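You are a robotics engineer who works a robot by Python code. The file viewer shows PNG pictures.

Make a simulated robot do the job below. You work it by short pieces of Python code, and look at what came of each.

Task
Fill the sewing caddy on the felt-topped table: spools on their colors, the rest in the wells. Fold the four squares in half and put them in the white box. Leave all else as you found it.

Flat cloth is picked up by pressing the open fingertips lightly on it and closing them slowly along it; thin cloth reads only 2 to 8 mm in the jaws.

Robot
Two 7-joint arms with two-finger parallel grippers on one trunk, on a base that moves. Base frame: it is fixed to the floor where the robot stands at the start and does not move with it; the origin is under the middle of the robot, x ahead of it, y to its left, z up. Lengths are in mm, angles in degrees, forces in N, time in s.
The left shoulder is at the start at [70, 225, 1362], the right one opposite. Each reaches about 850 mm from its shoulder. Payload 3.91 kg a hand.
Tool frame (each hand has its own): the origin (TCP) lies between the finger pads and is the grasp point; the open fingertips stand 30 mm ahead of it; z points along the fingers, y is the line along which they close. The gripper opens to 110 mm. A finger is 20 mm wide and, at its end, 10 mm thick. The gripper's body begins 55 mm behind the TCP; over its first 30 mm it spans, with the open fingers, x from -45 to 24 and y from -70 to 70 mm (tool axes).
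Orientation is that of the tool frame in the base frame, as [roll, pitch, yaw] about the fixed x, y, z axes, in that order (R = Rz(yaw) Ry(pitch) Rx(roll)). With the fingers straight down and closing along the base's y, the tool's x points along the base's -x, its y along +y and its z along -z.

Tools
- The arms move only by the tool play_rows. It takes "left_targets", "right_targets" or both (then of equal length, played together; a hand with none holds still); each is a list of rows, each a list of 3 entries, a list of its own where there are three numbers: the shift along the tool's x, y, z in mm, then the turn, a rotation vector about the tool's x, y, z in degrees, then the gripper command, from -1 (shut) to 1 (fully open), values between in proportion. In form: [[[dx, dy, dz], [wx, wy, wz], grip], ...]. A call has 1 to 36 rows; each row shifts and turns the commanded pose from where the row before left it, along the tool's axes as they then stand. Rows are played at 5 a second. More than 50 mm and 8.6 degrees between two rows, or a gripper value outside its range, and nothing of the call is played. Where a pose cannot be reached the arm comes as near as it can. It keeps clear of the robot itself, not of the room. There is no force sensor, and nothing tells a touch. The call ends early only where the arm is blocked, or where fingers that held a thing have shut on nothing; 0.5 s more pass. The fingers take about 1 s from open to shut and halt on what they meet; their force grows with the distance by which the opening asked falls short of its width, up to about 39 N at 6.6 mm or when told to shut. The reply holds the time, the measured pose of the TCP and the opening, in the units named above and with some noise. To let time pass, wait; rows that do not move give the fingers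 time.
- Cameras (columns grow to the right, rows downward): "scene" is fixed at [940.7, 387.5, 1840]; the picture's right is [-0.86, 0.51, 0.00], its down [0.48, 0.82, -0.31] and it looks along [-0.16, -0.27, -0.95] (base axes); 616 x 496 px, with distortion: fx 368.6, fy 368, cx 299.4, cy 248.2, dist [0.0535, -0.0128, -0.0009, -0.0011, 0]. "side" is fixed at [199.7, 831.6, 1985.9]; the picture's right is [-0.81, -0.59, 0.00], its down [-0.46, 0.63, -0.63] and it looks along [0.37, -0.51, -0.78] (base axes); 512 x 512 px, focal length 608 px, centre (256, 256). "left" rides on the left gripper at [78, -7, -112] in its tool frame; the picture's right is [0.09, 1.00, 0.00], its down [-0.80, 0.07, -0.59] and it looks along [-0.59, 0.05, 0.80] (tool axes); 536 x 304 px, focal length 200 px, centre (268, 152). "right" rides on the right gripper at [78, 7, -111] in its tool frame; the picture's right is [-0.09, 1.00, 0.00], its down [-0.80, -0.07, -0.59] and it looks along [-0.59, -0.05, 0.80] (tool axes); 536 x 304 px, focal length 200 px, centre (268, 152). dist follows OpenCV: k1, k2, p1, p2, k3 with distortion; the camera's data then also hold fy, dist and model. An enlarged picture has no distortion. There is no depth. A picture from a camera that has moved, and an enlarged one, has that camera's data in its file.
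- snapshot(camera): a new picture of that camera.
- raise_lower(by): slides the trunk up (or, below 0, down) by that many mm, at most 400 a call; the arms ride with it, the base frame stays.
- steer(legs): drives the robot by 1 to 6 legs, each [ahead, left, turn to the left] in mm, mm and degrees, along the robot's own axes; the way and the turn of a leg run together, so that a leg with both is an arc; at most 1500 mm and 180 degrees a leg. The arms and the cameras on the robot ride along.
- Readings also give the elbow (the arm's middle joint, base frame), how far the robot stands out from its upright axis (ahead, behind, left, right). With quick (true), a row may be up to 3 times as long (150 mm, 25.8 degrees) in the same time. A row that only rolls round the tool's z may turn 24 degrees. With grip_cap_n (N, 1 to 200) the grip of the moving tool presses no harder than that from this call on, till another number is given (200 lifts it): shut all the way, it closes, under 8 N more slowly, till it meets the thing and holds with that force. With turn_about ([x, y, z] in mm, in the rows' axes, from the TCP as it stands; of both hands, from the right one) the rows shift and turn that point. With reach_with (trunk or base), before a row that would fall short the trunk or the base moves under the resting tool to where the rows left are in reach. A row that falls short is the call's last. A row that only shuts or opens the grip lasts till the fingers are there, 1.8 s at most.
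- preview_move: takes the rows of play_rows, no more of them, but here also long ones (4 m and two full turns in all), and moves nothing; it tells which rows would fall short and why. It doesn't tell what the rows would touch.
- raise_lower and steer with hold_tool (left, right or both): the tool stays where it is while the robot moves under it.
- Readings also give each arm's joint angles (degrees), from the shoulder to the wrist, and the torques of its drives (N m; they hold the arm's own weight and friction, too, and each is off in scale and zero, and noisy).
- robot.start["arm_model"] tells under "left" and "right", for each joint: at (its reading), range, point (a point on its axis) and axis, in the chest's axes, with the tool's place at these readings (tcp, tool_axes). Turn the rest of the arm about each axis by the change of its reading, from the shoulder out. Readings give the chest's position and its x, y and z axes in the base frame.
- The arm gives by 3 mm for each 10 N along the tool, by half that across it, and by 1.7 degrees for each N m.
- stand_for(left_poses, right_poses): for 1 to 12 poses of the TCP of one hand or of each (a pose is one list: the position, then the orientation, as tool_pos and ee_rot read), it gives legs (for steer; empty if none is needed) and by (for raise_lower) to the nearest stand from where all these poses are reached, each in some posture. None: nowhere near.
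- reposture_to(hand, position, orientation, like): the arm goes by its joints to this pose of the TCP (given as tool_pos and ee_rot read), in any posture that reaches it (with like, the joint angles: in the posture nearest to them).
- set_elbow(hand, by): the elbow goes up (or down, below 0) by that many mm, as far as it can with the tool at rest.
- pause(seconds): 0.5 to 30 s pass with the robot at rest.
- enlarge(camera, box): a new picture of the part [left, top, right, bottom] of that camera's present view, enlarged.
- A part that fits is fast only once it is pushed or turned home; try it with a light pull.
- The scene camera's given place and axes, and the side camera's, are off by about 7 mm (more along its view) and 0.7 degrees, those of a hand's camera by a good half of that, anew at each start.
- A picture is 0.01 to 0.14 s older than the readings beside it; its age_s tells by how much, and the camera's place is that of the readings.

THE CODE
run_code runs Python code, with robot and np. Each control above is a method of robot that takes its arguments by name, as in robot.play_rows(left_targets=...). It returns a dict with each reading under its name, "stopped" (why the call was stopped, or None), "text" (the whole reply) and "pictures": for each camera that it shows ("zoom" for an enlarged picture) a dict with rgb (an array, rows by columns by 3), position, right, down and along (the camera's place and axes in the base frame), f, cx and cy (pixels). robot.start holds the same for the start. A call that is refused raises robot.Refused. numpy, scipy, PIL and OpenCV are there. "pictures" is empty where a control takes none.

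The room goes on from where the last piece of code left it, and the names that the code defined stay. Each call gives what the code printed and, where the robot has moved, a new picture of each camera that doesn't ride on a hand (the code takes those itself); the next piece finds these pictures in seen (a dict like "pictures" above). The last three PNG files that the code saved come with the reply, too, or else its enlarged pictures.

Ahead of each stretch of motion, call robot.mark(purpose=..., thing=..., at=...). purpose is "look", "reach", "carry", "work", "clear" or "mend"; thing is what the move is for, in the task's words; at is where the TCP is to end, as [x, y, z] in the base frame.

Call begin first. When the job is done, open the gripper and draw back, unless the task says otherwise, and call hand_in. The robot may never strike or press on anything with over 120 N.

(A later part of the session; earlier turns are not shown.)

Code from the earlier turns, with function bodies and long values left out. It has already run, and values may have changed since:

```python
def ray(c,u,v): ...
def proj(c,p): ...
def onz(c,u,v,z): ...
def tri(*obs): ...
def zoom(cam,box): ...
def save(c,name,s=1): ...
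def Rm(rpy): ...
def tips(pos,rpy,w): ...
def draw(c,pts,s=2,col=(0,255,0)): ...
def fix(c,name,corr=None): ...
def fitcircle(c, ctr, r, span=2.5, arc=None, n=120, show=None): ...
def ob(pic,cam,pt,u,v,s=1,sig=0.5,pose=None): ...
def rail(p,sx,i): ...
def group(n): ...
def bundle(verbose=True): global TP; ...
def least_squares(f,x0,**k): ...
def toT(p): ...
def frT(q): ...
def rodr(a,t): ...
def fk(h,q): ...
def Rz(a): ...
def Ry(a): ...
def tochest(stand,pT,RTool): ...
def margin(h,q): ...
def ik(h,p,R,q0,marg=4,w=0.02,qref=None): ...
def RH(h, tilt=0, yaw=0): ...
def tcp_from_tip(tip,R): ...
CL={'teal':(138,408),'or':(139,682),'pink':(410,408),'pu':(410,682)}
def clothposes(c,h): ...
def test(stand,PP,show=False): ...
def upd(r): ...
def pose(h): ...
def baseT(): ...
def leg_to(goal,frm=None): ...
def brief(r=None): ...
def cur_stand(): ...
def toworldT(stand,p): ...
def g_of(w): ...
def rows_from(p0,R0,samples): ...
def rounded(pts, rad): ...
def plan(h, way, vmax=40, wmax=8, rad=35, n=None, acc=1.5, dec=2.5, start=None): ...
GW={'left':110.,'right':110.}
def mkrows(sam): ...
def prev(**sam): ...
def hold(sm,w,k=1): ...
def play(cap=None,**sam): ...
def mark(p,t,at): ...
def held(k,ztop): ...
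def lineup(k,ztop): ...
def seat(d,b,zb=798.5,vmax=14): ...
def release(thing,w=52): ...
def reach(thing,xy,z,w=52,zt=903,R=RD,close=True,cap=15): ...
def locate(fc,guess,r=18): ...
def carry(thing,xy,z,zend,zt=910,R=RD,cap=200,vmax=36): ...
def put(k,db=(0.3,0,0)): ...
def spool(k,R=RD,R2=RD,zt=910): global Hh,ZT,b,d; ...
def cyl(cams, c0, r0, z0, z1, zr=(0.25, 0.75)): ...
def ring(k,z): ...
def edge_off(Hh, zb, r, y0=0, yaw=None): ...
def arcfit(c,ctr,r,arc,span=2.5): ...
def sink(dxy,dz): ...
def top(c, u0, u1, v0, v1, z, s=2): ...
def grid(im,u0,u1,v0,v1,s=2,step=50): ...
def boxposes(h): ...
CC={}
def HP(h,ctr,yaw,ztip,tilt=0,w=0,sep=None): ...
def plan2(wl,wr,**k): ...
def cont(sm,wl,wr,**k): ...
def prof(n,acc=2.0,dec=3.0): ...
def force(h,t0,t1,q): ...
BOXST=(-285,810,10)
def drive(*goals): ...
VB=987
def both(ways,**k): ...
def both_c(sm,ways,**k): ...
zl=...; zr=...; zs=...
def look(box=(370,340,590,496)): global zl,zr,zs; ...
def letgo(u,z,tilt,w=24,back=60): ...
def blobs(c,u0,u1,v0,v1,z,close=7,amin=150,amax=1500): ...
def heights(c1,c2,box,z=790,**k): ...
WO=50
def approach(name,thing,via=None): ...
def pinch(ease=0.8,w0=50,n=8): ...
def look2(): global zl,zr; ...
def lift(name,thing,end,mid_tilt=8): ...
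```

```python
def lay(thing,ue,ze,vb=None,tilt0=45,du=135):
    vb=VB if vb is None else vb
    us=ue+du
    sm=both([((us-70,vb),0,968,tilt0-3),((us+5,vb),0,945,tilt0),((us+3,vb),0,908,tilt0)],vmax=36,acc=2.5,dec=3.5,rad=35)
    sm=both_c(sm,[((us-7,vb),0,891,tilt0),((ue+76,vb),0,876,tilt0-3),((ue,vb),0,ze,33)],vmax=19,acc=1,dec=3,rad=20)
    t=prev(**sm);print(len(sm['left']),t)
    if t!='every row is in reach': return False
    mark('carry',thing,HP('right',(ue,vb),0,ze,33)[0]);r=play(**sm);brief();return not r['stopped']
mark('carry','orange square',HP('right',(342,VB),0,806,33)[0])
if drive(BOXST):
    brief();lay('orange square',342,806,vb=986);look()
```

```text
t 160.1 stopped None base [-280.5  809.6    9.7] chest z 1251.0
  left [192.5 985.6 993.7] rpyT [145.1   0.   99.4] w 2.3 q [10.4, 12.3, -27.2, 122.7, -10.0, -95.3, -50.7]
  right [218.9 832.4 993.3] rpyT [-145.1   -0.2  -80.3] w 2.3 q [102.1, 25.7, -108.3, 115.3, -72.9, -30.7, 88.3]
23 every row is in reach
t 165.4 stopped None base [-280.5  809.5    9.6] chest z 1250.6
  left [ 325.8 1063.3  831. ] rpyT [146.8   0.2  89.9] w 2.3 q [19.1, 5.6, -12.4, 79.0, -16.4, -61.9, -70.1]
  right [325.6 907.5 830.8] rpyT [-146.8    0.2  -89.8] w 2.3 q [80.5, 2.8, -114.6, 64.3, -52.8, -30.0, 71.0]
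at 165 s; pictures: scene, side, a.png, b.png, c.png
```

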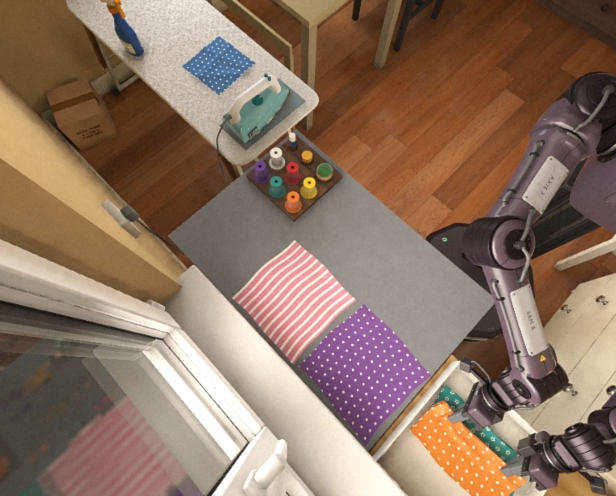

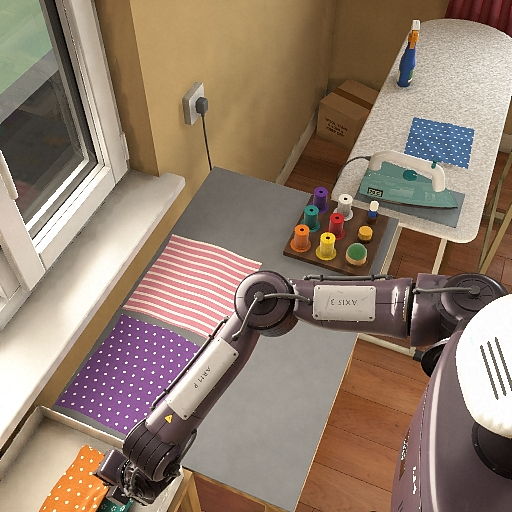

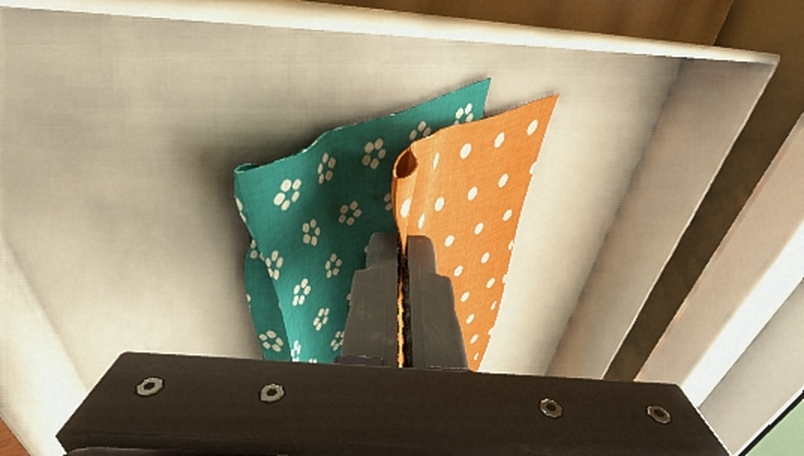

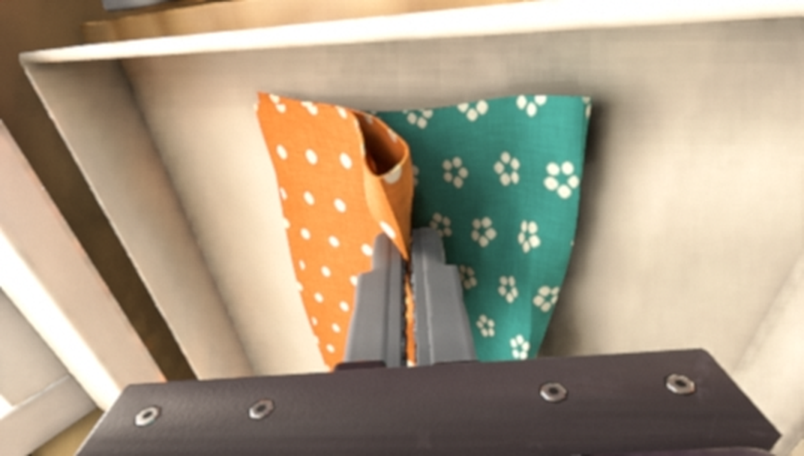

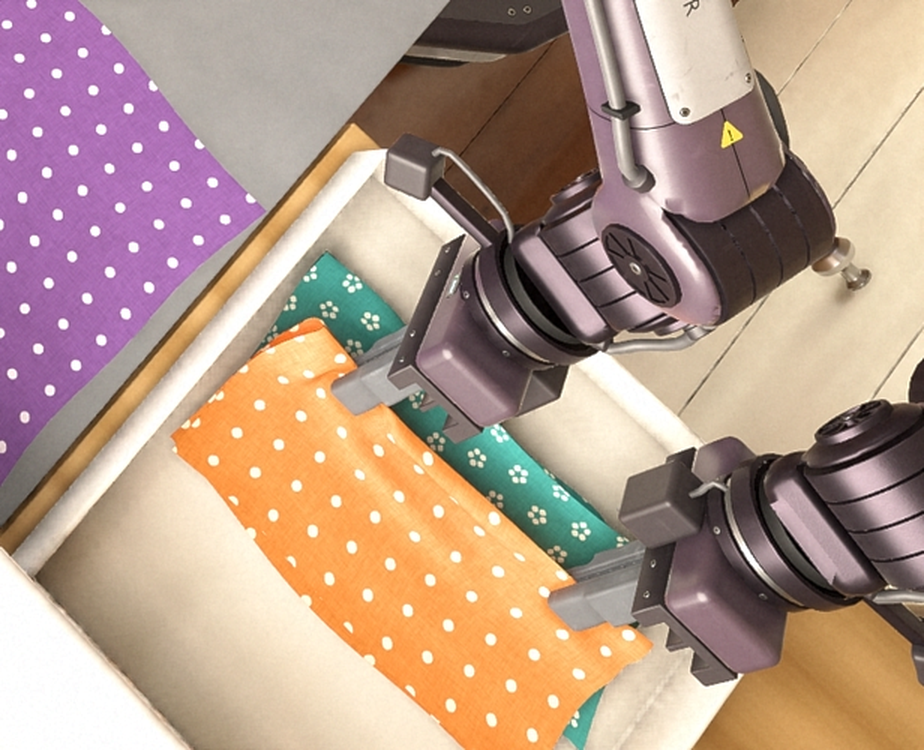

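```python
VB=986
mark('clear','orange square',HP('right',(285,VB),0,900,28)[0])
letgo(342,806,33);brief();look()
hs=fix(zs,'scene');save(grid(top(hs,200,560,820,1160,789,3),200,560,820,1160,3),'c.png')
for stand in [(-150,515,10,1251),(-160,530,12,1251),(-135,500,10,1251)]:
    print(stand,np.hypot(stand[0]-45,stand[1]-765).round(0),test(stand,lambda h:clothposes(CL['pu'],h)))
```

```text
t 168.4 stopped None base [-280.5  809.5    9.6] chest z 1251.3
  left [ 269.9 1064.5  927.6] rpyT [151.9   0.2  89.9] w 34.3 q [14.9, -2.9, -0.7, 99.8, -28.1, -86.3, -70.5]
  right [270.3 908.6 928.6] rpyT [-151.9   -0.2  -90.1] w 33.5 q [89.5, 7.6, -104.4, 82.0, -72.8, -26.7, 83.8]
(-150, 515, 10, 1251) 317.0 [(0, 45), (0, 86), (0, 38), (0, 79)]
(-160, 530, 12, 1251) 312.0 [(0, 34), (0, 81), (0, 43), (0, 82)]
(-135, 500, 10, 1251) 320.0 [(0, 52), (0, 90), (0, 40), (0, 80)]
at 168 s; pictures: scene, side, a.png, b.png, c.png
```

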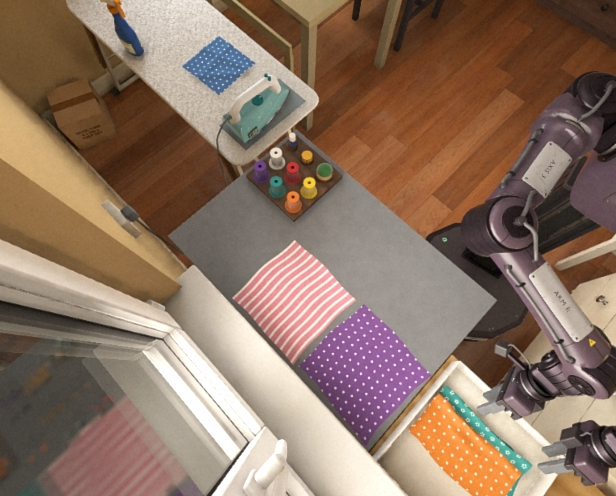

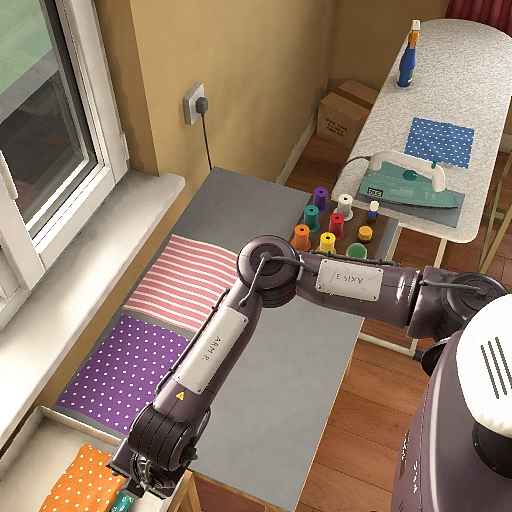

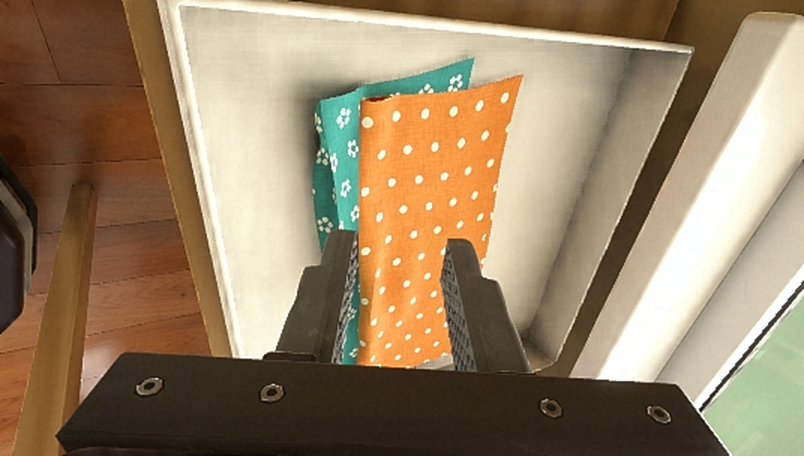

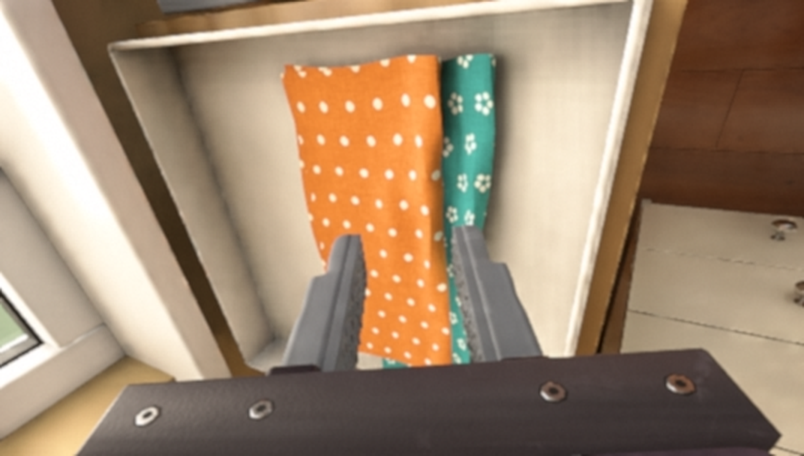

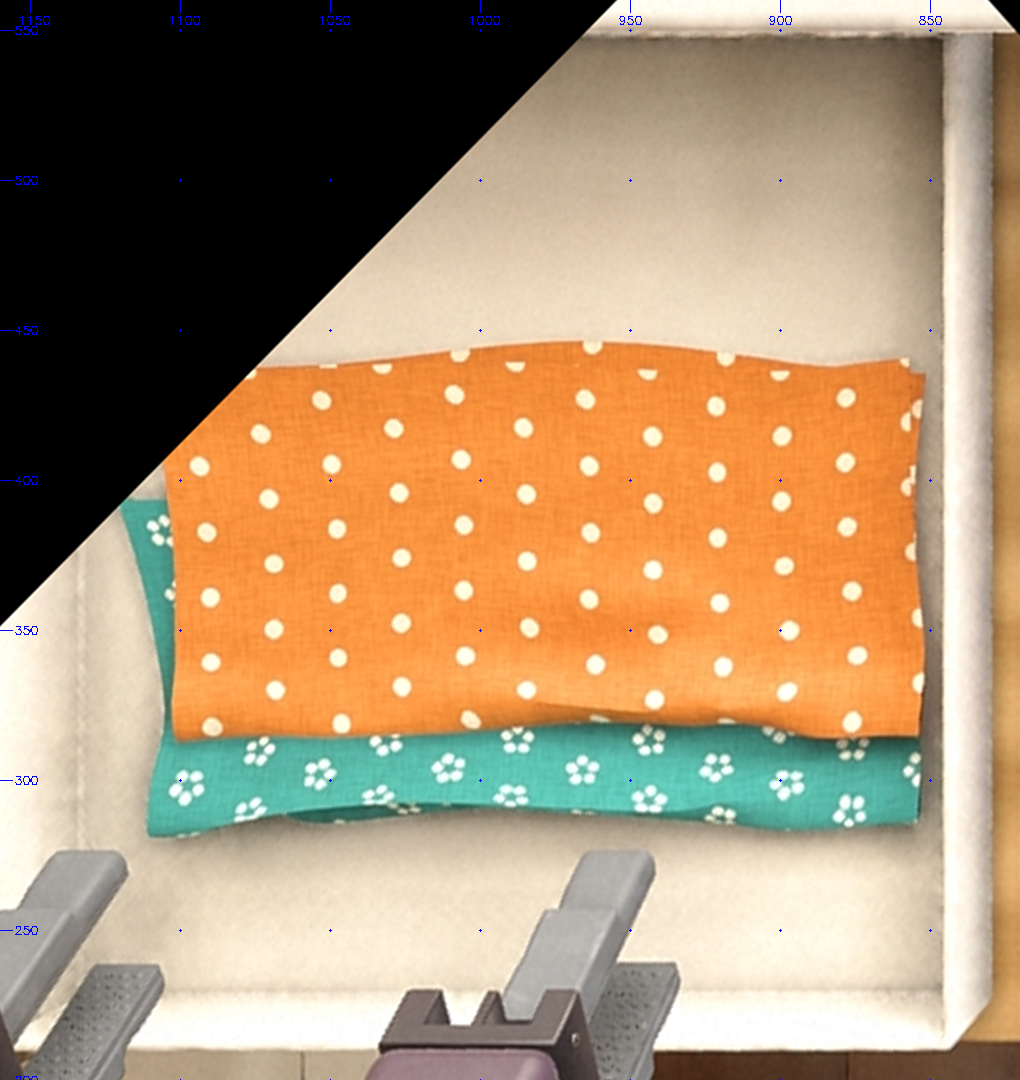

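```python
mark('reach','purple square',HP('right',*CC['pu'],781)[0])
if drive((-268,610,10),(-140,503,10)):
    brief()
    if approach('pu','purple square',[(CC['pu'][0]+[0,0],0,885,6,WO)]):
        save(zoom('left',[108,20,428,200]),'a.png',1.5);save(zoom('right',[108,20,428,200]),'b.png',1.5)
```

```text
t 171.7 stopped None base [-137.1  508.5   10.6] chest z 1253.0
  left [410.6 767.9 927.6] rpyT [151.9   0.2  90.7] w 34.3 q [14.8, -2.7, -0.9, 99.7, -28.0, -86.0, -70.4]
  right [413.3 611.7 928.1] rpyT [-152.3    0.   -89.4] w 33.5 q [89.8, 7.6, -105.1, 82.0, -72.0, -26.0, 83.9]
11 every row is in reach
t 174.0 stopped None base [-137.2  508.5   10.6] chest z 1254.2
  left [413.7 761.  811.3] rpyT [179.8   0.1  87.7] w 50.3 q [29.3, -3.3, -3.0, 63.8, -25.8, -93.2, -72.9]
  right [407.4 605.3 811.3] rpyT [-180.     0.   -92.3] w 50.3 q [79.1, -3.2, -113.0, 47.0, -66.0, 6.5, 66.7]
at 174 s; pictures: scene, side, a.png, b.png
```

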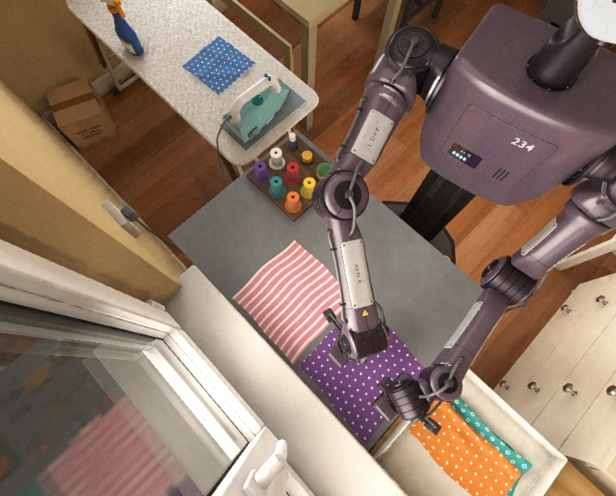

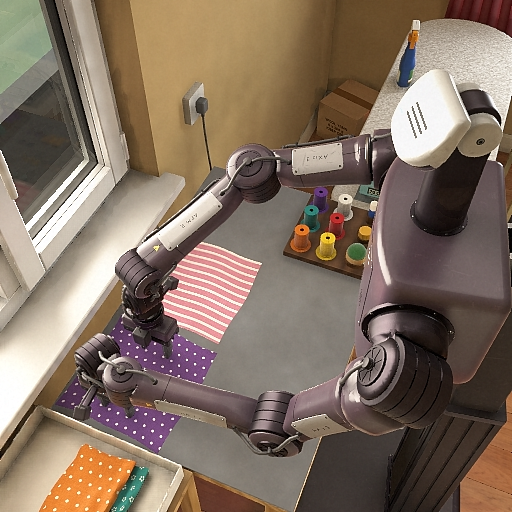

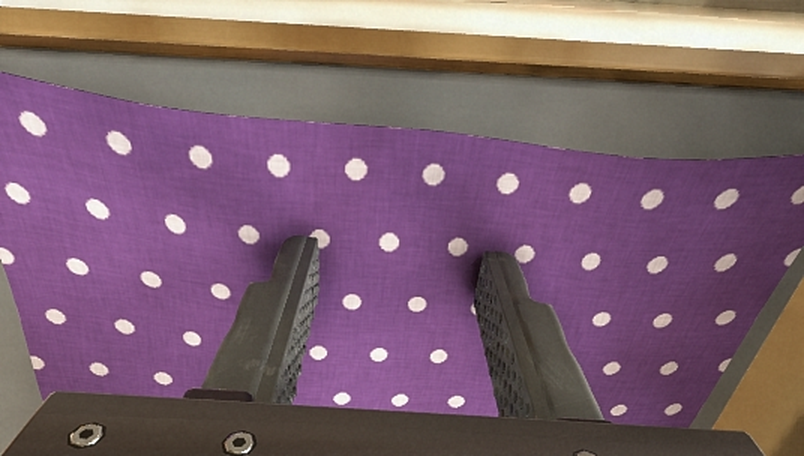

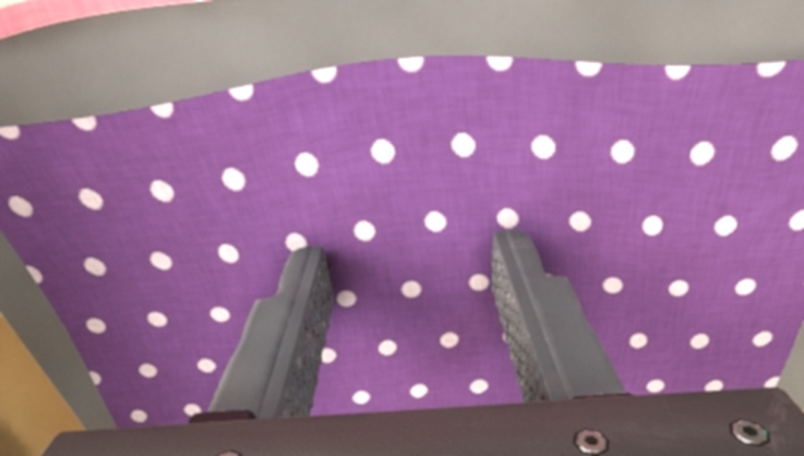

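```python
mark('work','purple square',HP('right',*CC['pu'],781)[0])
pinch(n=6);brief();look2();save(zoom('scene',[290,295,440,450]),'c.png',1.5)
```

```text
t 182.4 stopped None base [-137.1  508.5   10.6] chest z 1254.0
  left [413.4 760.7 813.7] rpyT [179.9  -0.1  87.6] w 4.7 q [29.4, -3.4, -2.9, 63.9, -25.8, -93.6, -72.9]
  right [408.  606.5 812.7] rpyT [179.9   0.3 -92.3] w 2.7 q [79.1, -3.5, -112.9, 46.4, -66.0, 6.9, 66.4]
at 182 s; pictures: scene, side, a.png, b.png, c.png
```

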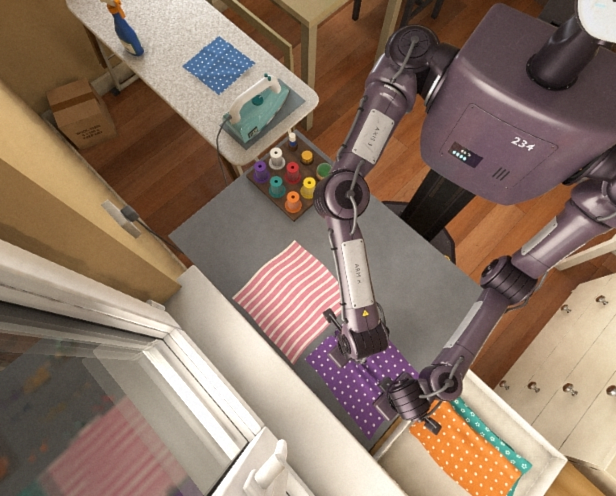

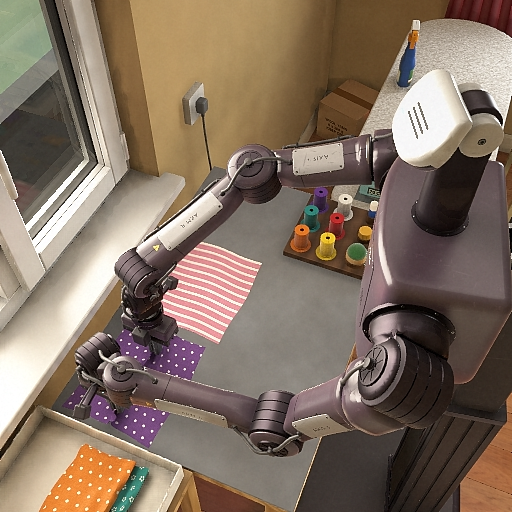

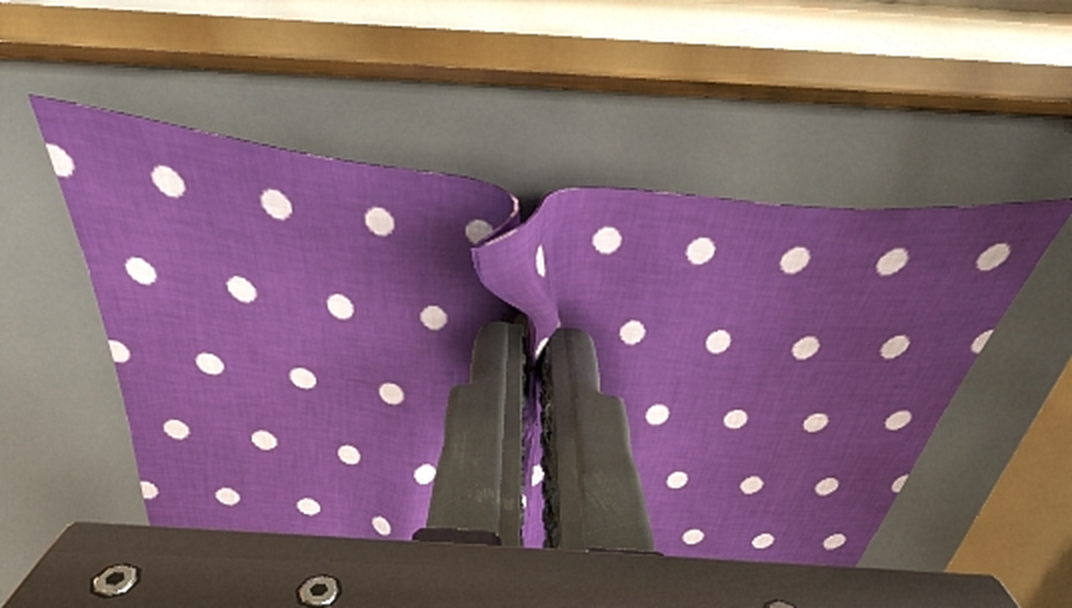

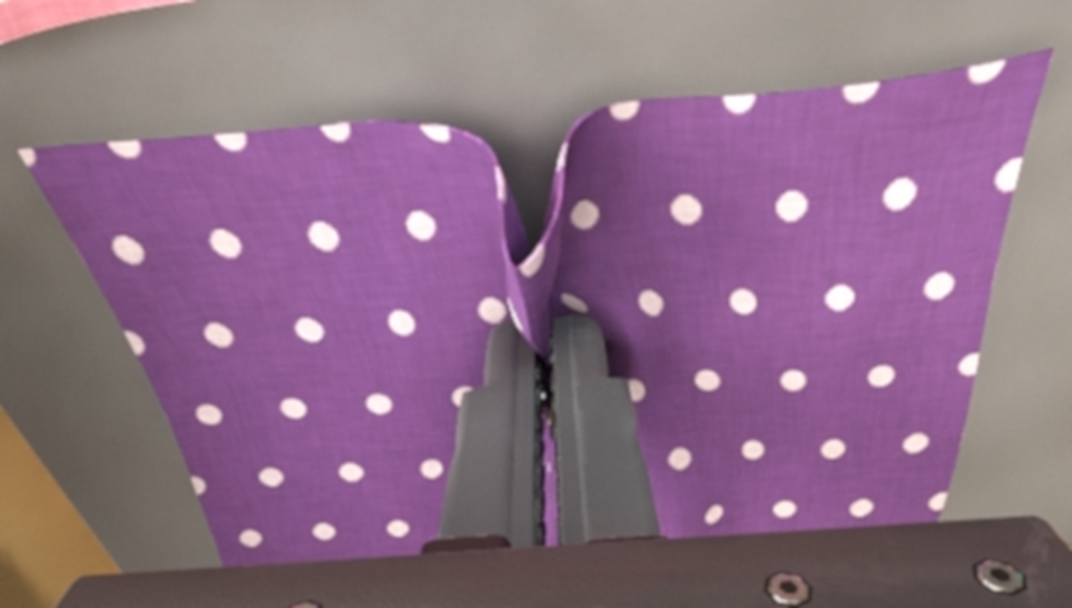

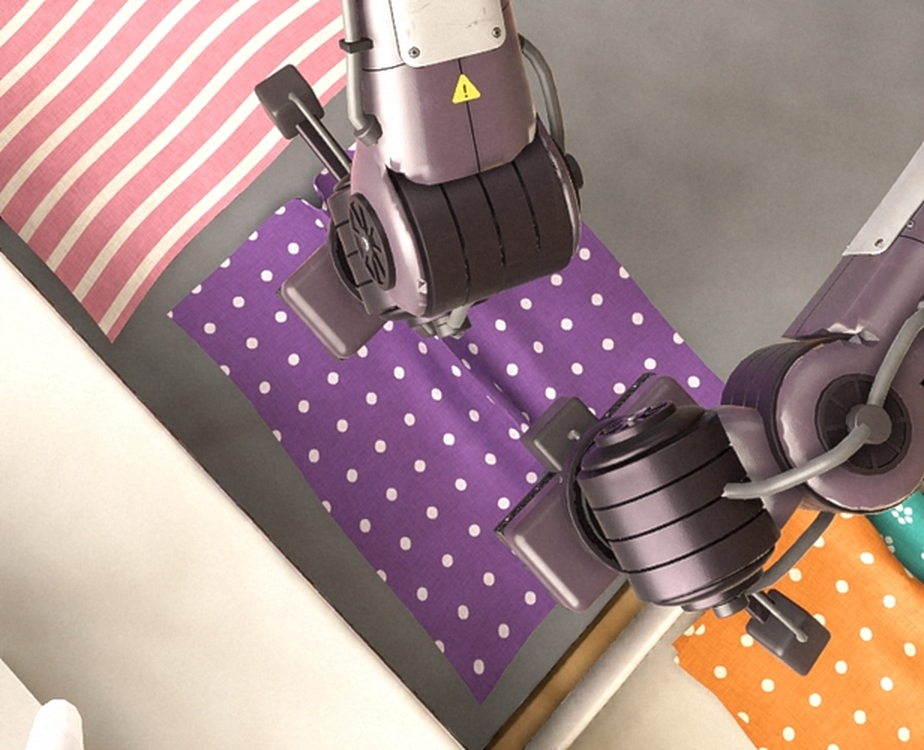

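```python
if lift('pu','purple square',((400,682),4,972,35),12):
    look((280,280,500,470))
```

```text
11 every row is in reach
t 185.2 stopped None base [-137.1  508.5   10.6] chest z 1253.7
  left [378.1 757.6 991.4] rpyT [145.1   0.1  94. ] w 4.3 q [10.3, -3.0, -2.5, 114.7, -29.5, -90.1, -64.9]
  right [386.3 603.1 993.1] rpyT [-144.9    0.   -86. ] w 2.3 q [104.1, 8.4, -111.3, 98.4, -72.8, -24.1, 96.4]
at 185 s; pictures: scene, side, a.png, b.png, c.png
```

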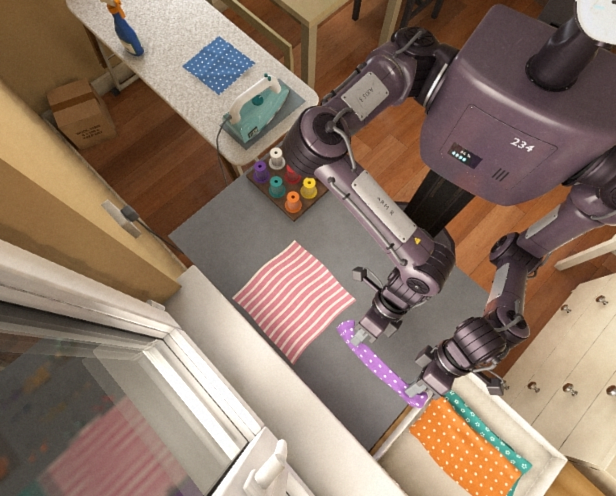

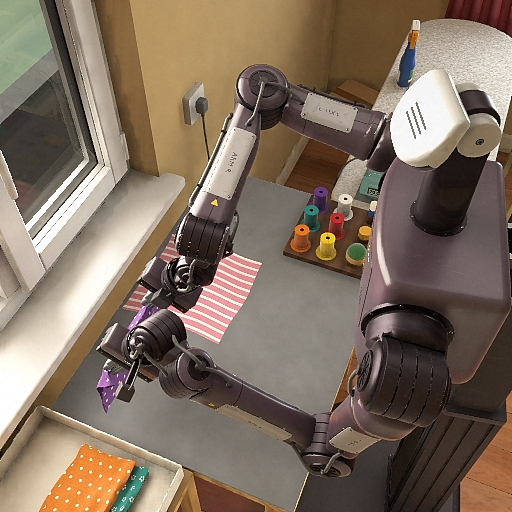

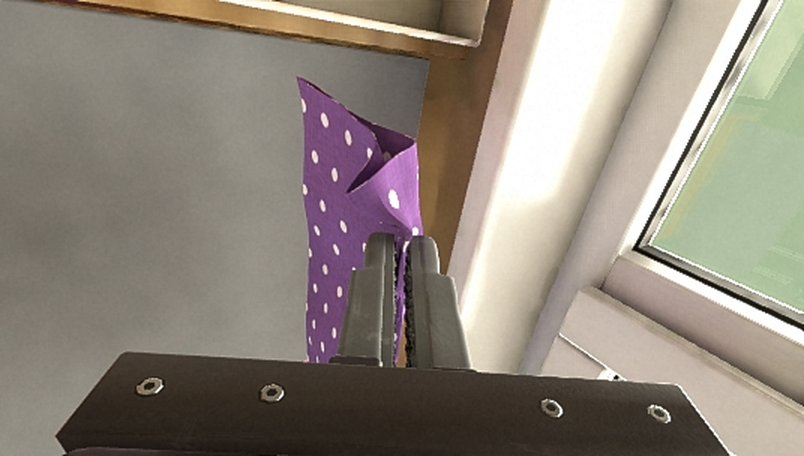

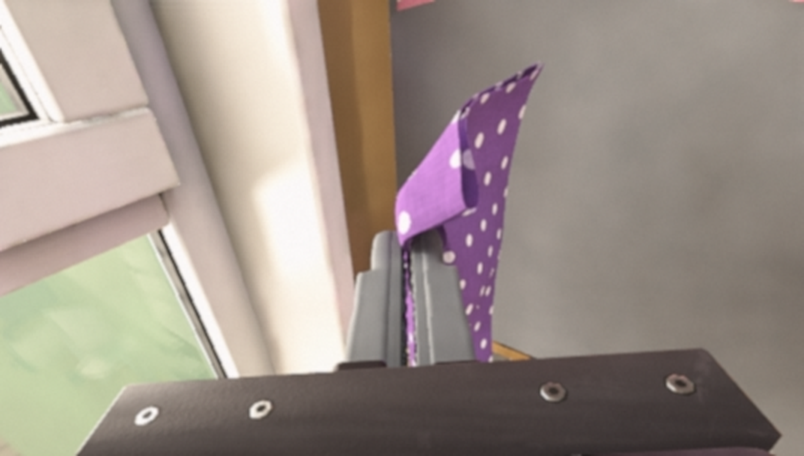

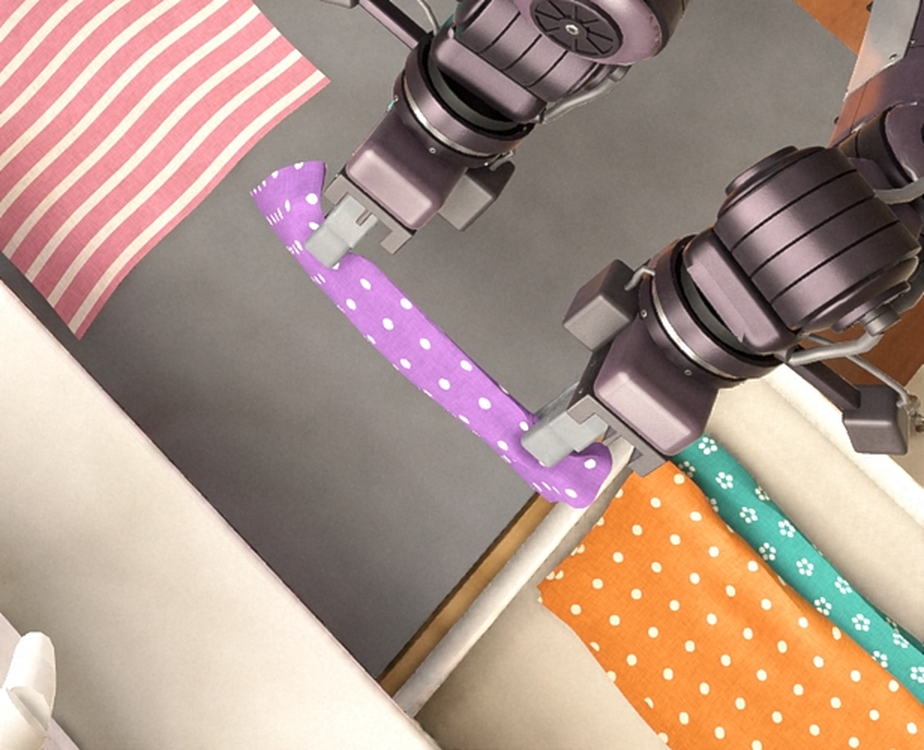

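```python
BOXST=(-278,835,9);VB=989
mark('carry','purple square',HP('right',(372,VB),0,808,33)[0])
if drive((-272,610,10),BOXST):
    brief();lay('purple square',372,808,tilt0=49,du=128);look()
```

```text
t 188.8 stopped None base [-273.5  837.6    8.8] chest z 1253.7
  left [ 245.3 1069.5  991.6] rpyT [145.1   0.2  92.1] w 2.3 q [10.2, -3.5, -2.1, 114.8, -29.7, -90.1, -65.3]
  right [249.1 915.  993. ] rpyT [-144.9    0.   -87.7] w 2.3 q [104.1, 8.4, -111.2, 98.4, -72.8, -24.1, 96.4]
22 every row is in reach
t 193.6 stopped None base [-273.4  837.5    8.8] chest z 1254.4
  left [ 355.1 1065.4  833. ] rpyT [146.8  -0.1  89.7] w 2.3 q [24.7, 7.7, -18.5, 73.0, -18.2, -59.6, -62.2]
  right [356.  911.2 833.3] rpyT [-146.8    0.   -89.8] w 2.3 q [82.0, 2.0, -118.6, 60.4, -49.2, -24.9, 68.9]
at 194 s; pictures: scene, side, a.png, b.png, c.png
```

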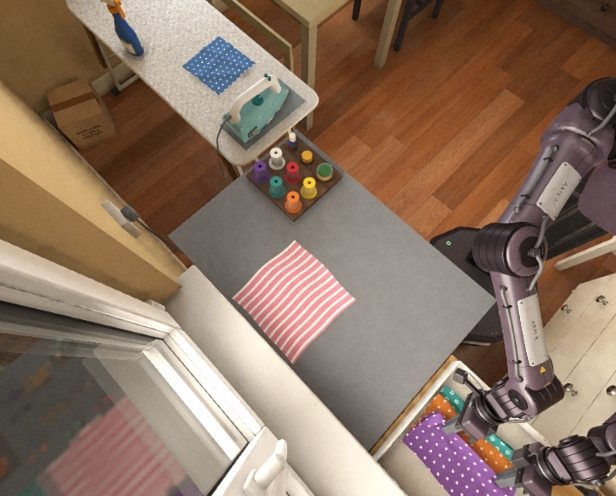

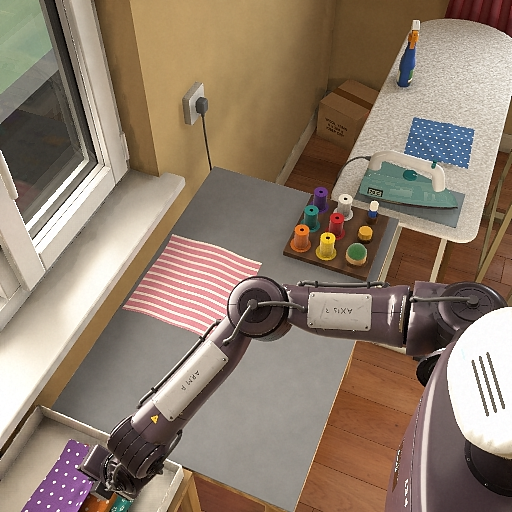

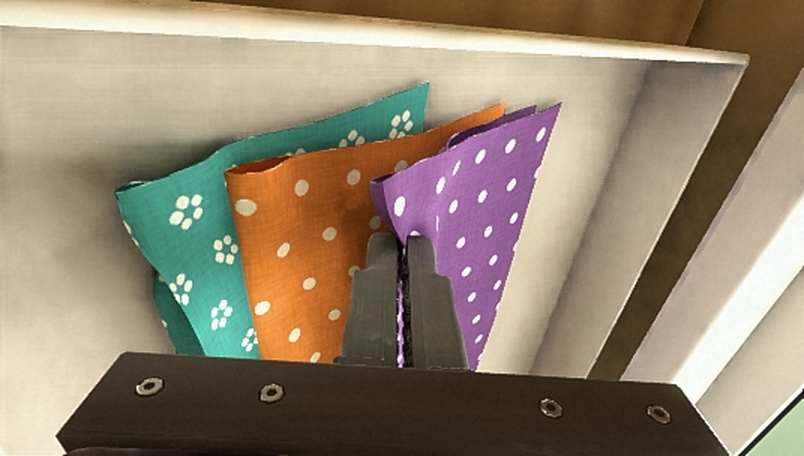

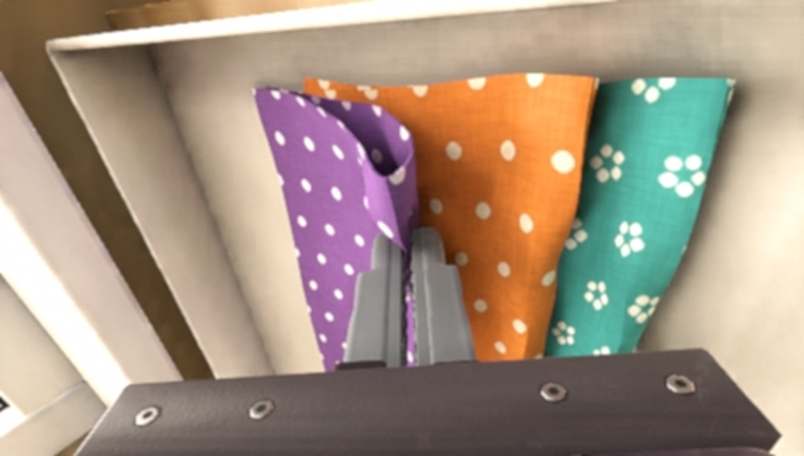

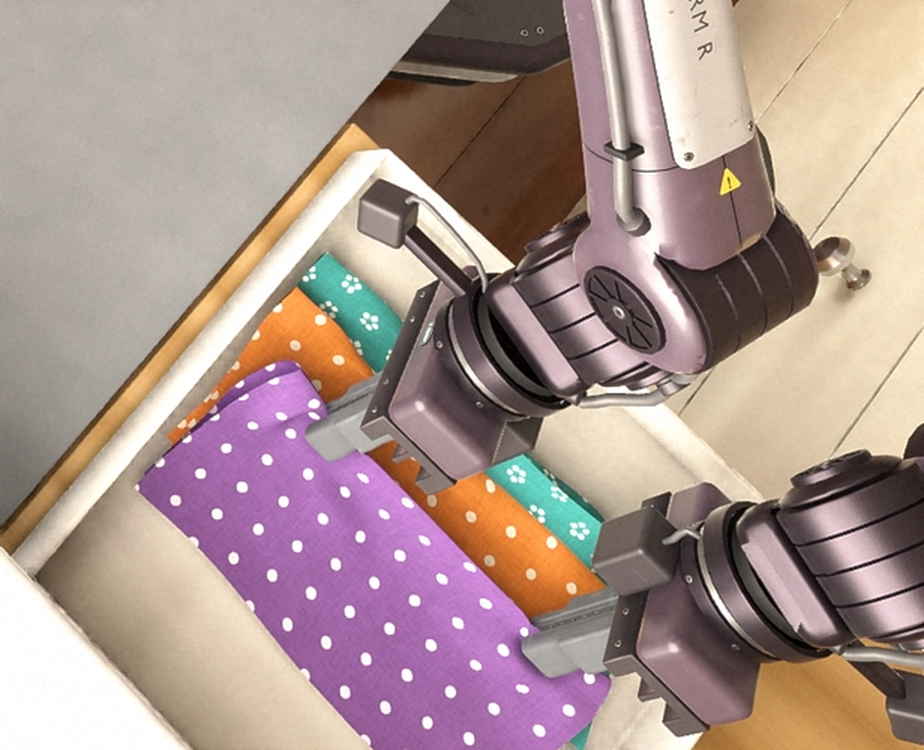

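```python
mark('clear','purple square',HP('right',(315,VB),0,903,28)[0])
letgo(372,808,33);brief();look()
hs=fix(zs,'scene');save(grid(top(hs,200,560,820,1160,790,3),200,560,820,1160,3),'c.png')
save(zoom('left',[260,20,440,140]),'a.png',2)
```

```text
t 197.2 stopped None base [-273.4  837.5    8.8] chest z 1254.2
  left [ 300.4 1067.2  930.5] rpyT [152.1   0.1  89.8] w 33.5 q [19.7, -1.0, -3.7, 94.2, -32.3, -85.0, -62.2]
  right [300.1 911.7 930.3] rpyT [-151.8    0.   -90.1] w 33.5 q [92.7, 8.5, -109.4, 80.4, -67.0, -22.3, 80.6]
at 197 s; pictures: scene, side, b.png, c.png, a.png
```

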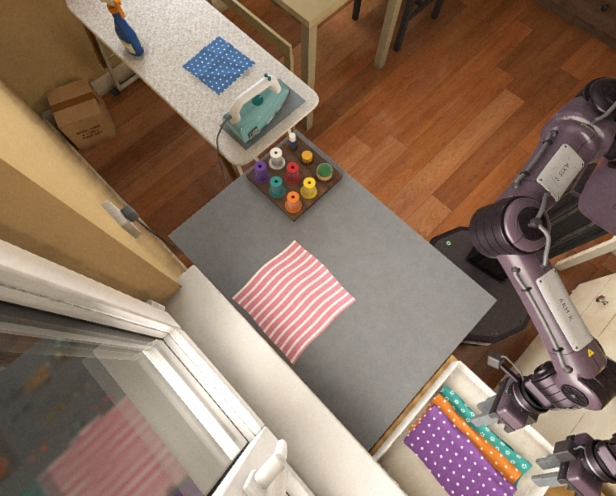

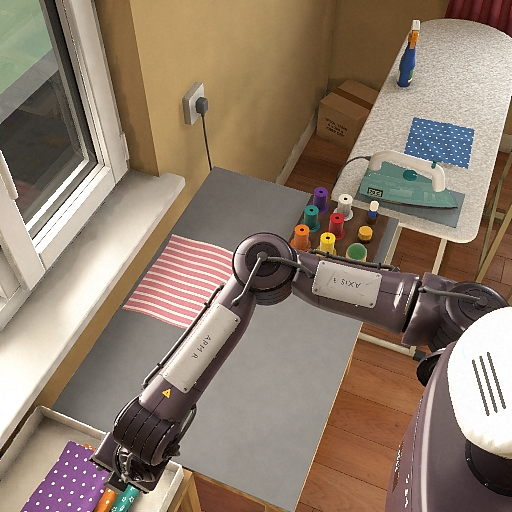

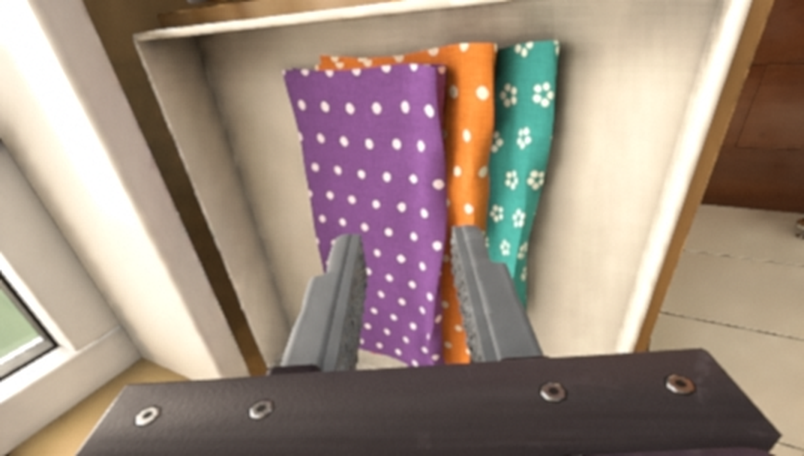

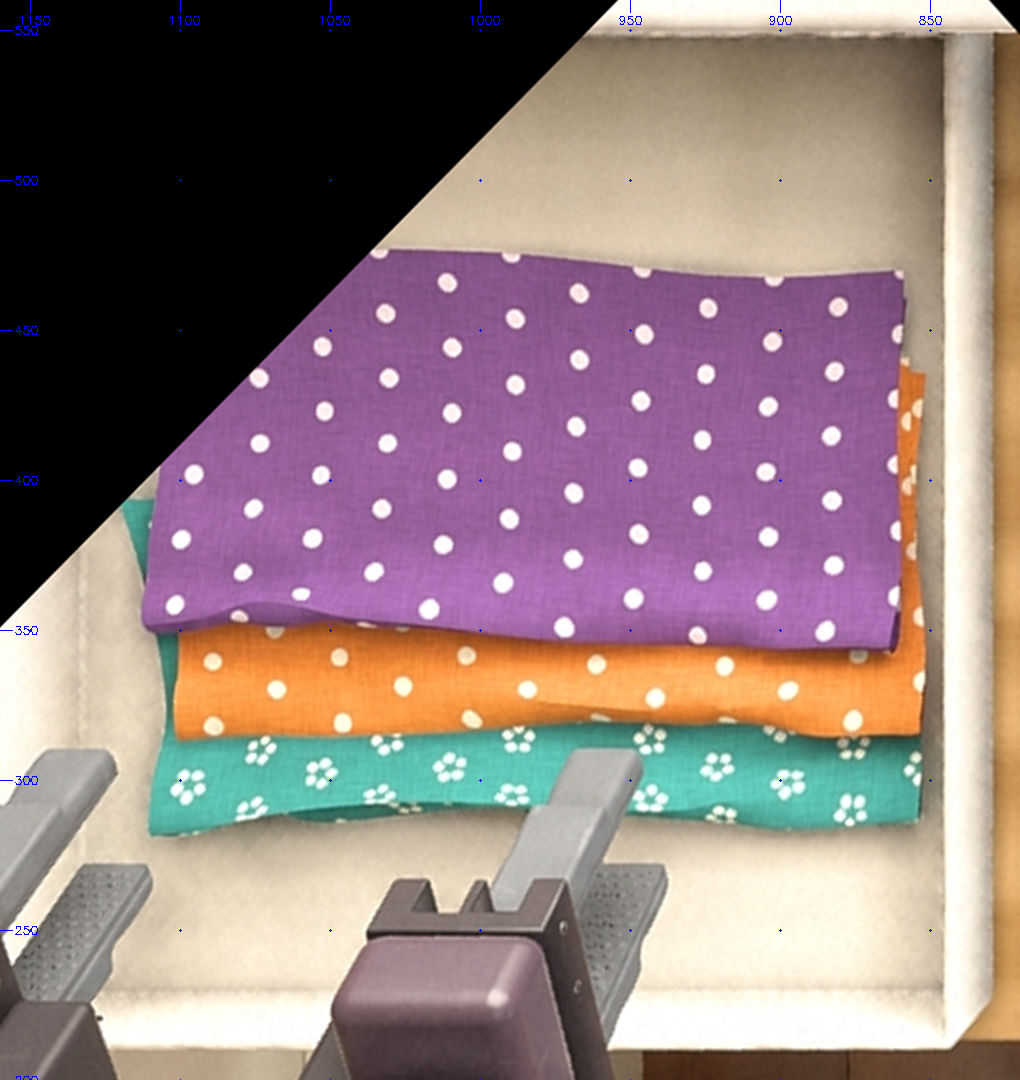

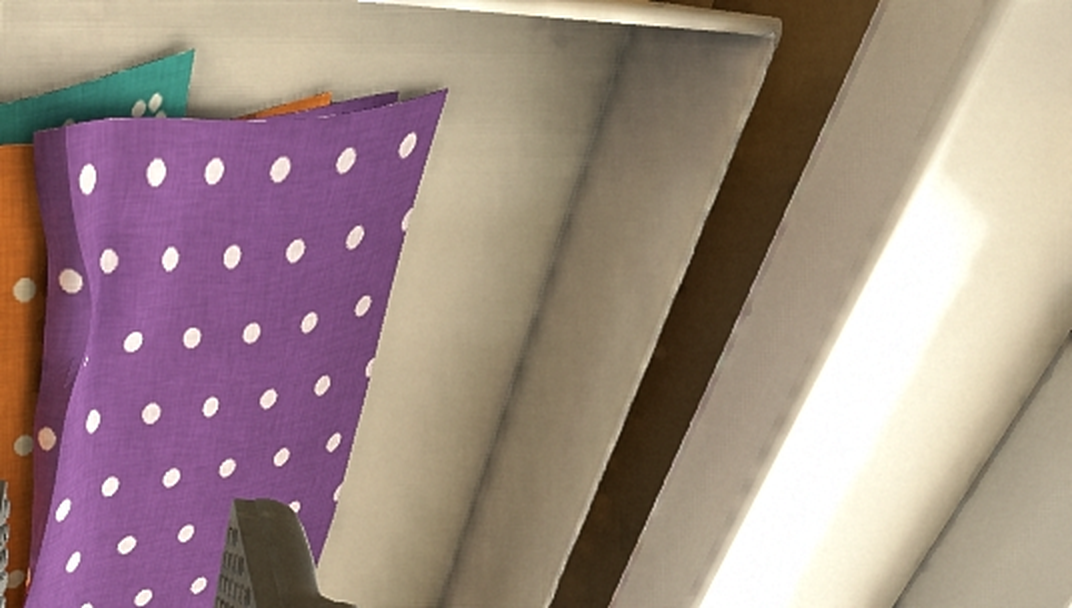

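```python
hl=fix(zoom('left',[260,20,440,140]),'left');a=toT(onz(hl,224,44.5,787));b_=toT(onz(hl,199,46,785));print(a,b_,np.linalg.norm(a-b_))
mark('reach','pink square',HP('right',*CC['pink'],781)[0])
if drive((-270,570,3),(-140,410,0)):
    brief()
    if approach('pink','pink square',[(CC['pink'][0]+[0,0],0,885,6,WO)]):
        save(zoom('left',[108,20,428,200]),'a.png',1.5);save(zoom('right',[108,20,428,200]),'b.png',1.5)
```

```text
[ 479.36 1117.07  787.  ] [ 463.33 1115.68  785.  ] 16.22305855801657
t 201.0 stopped None base [-142.   403.6   -0.1] chest z 1254.2
  left [463.5 546.4 930.3] rpyT [152.1   0.   81. ] w 33.5 q [19.7, -0.9, -3.8, 94.2, -32.2, -85.0, -62.1]
  right [438.9 392.4 930.3] rpyT [-152.2    0.1  -98.9] w 33.5 q [92.7, 8.6, -109.3, 80.3, -67.1, -21.9, 80.4]
12 every row is in reach
t 203.8 stopped None base [-142.1  403.6   -0.1] chest z 1254.8
  left [411.  486.7 811.3] rpyT [179.8  -0.1  89.7] w 48.4 q [23.4, -6.7, -12.3, 71.0, -14.4, -95.1, -61.9]
  right [410.6 331.  811.3] rpyT [180.    0.  -90.3] w 48.4 q [80.3, 9.5, -111.9, 58.4, -64.8, 3.6, 51.9]
at 204 s; pictures: scene, side, a.png, b.png
```

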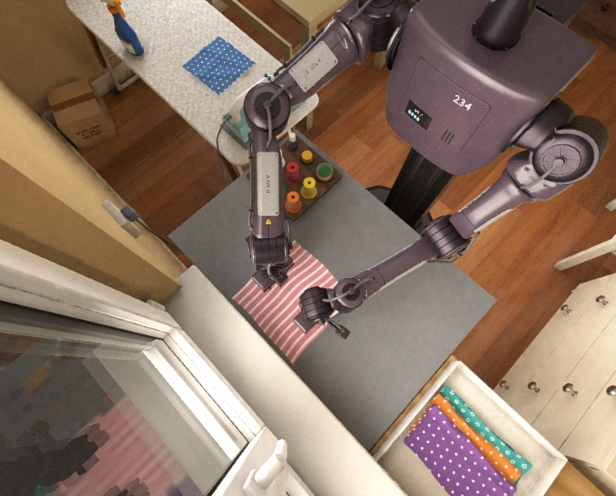

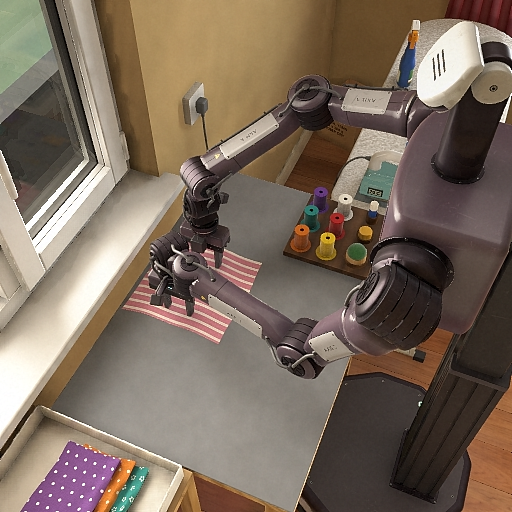

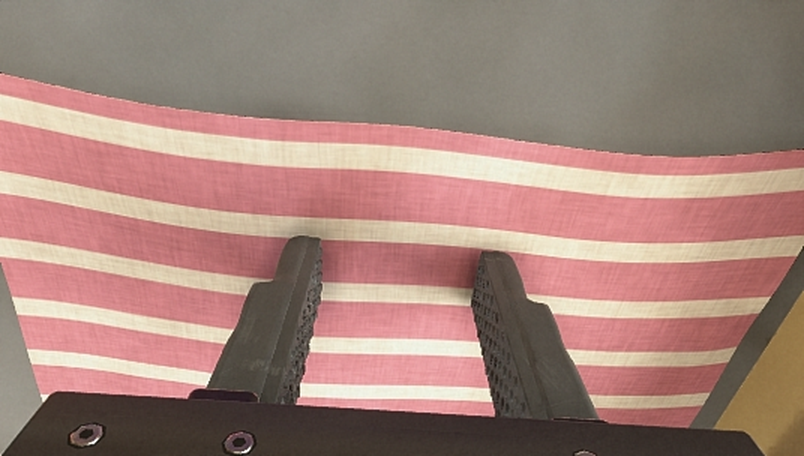

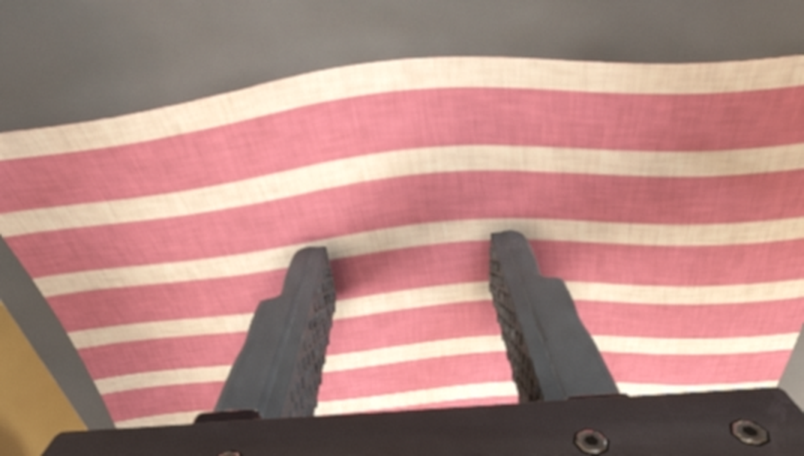

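```python
mark('work','pink square',HP('right',*CC['pink'],781)[0])
pinch(ease=0.4,w0=48.4,n=8);brief();look2();save(zoom('scene',[220,225,370,375]),'c.png',1.5)
```

```text
t 212.0 stopped None base [-142.1  403.6   -0.1] chest z 1255.4
  left [411.5 485.6 811.3] rpyT [179.8   0.   89.6] w 2.0 q [23.5, -6.7, -12.3, 70.8, -14.5, -95.0, -62.0]
  right [411.4 330.8 811.4] rpyT [-179.8    0.4  -90.2] w 9.0 q [81.3, 9.4, -113.9, 59.1, -63.2, 5.1, 52.9]
at 212 s; pictures: scene, side, a.png, b.png, c.png
```

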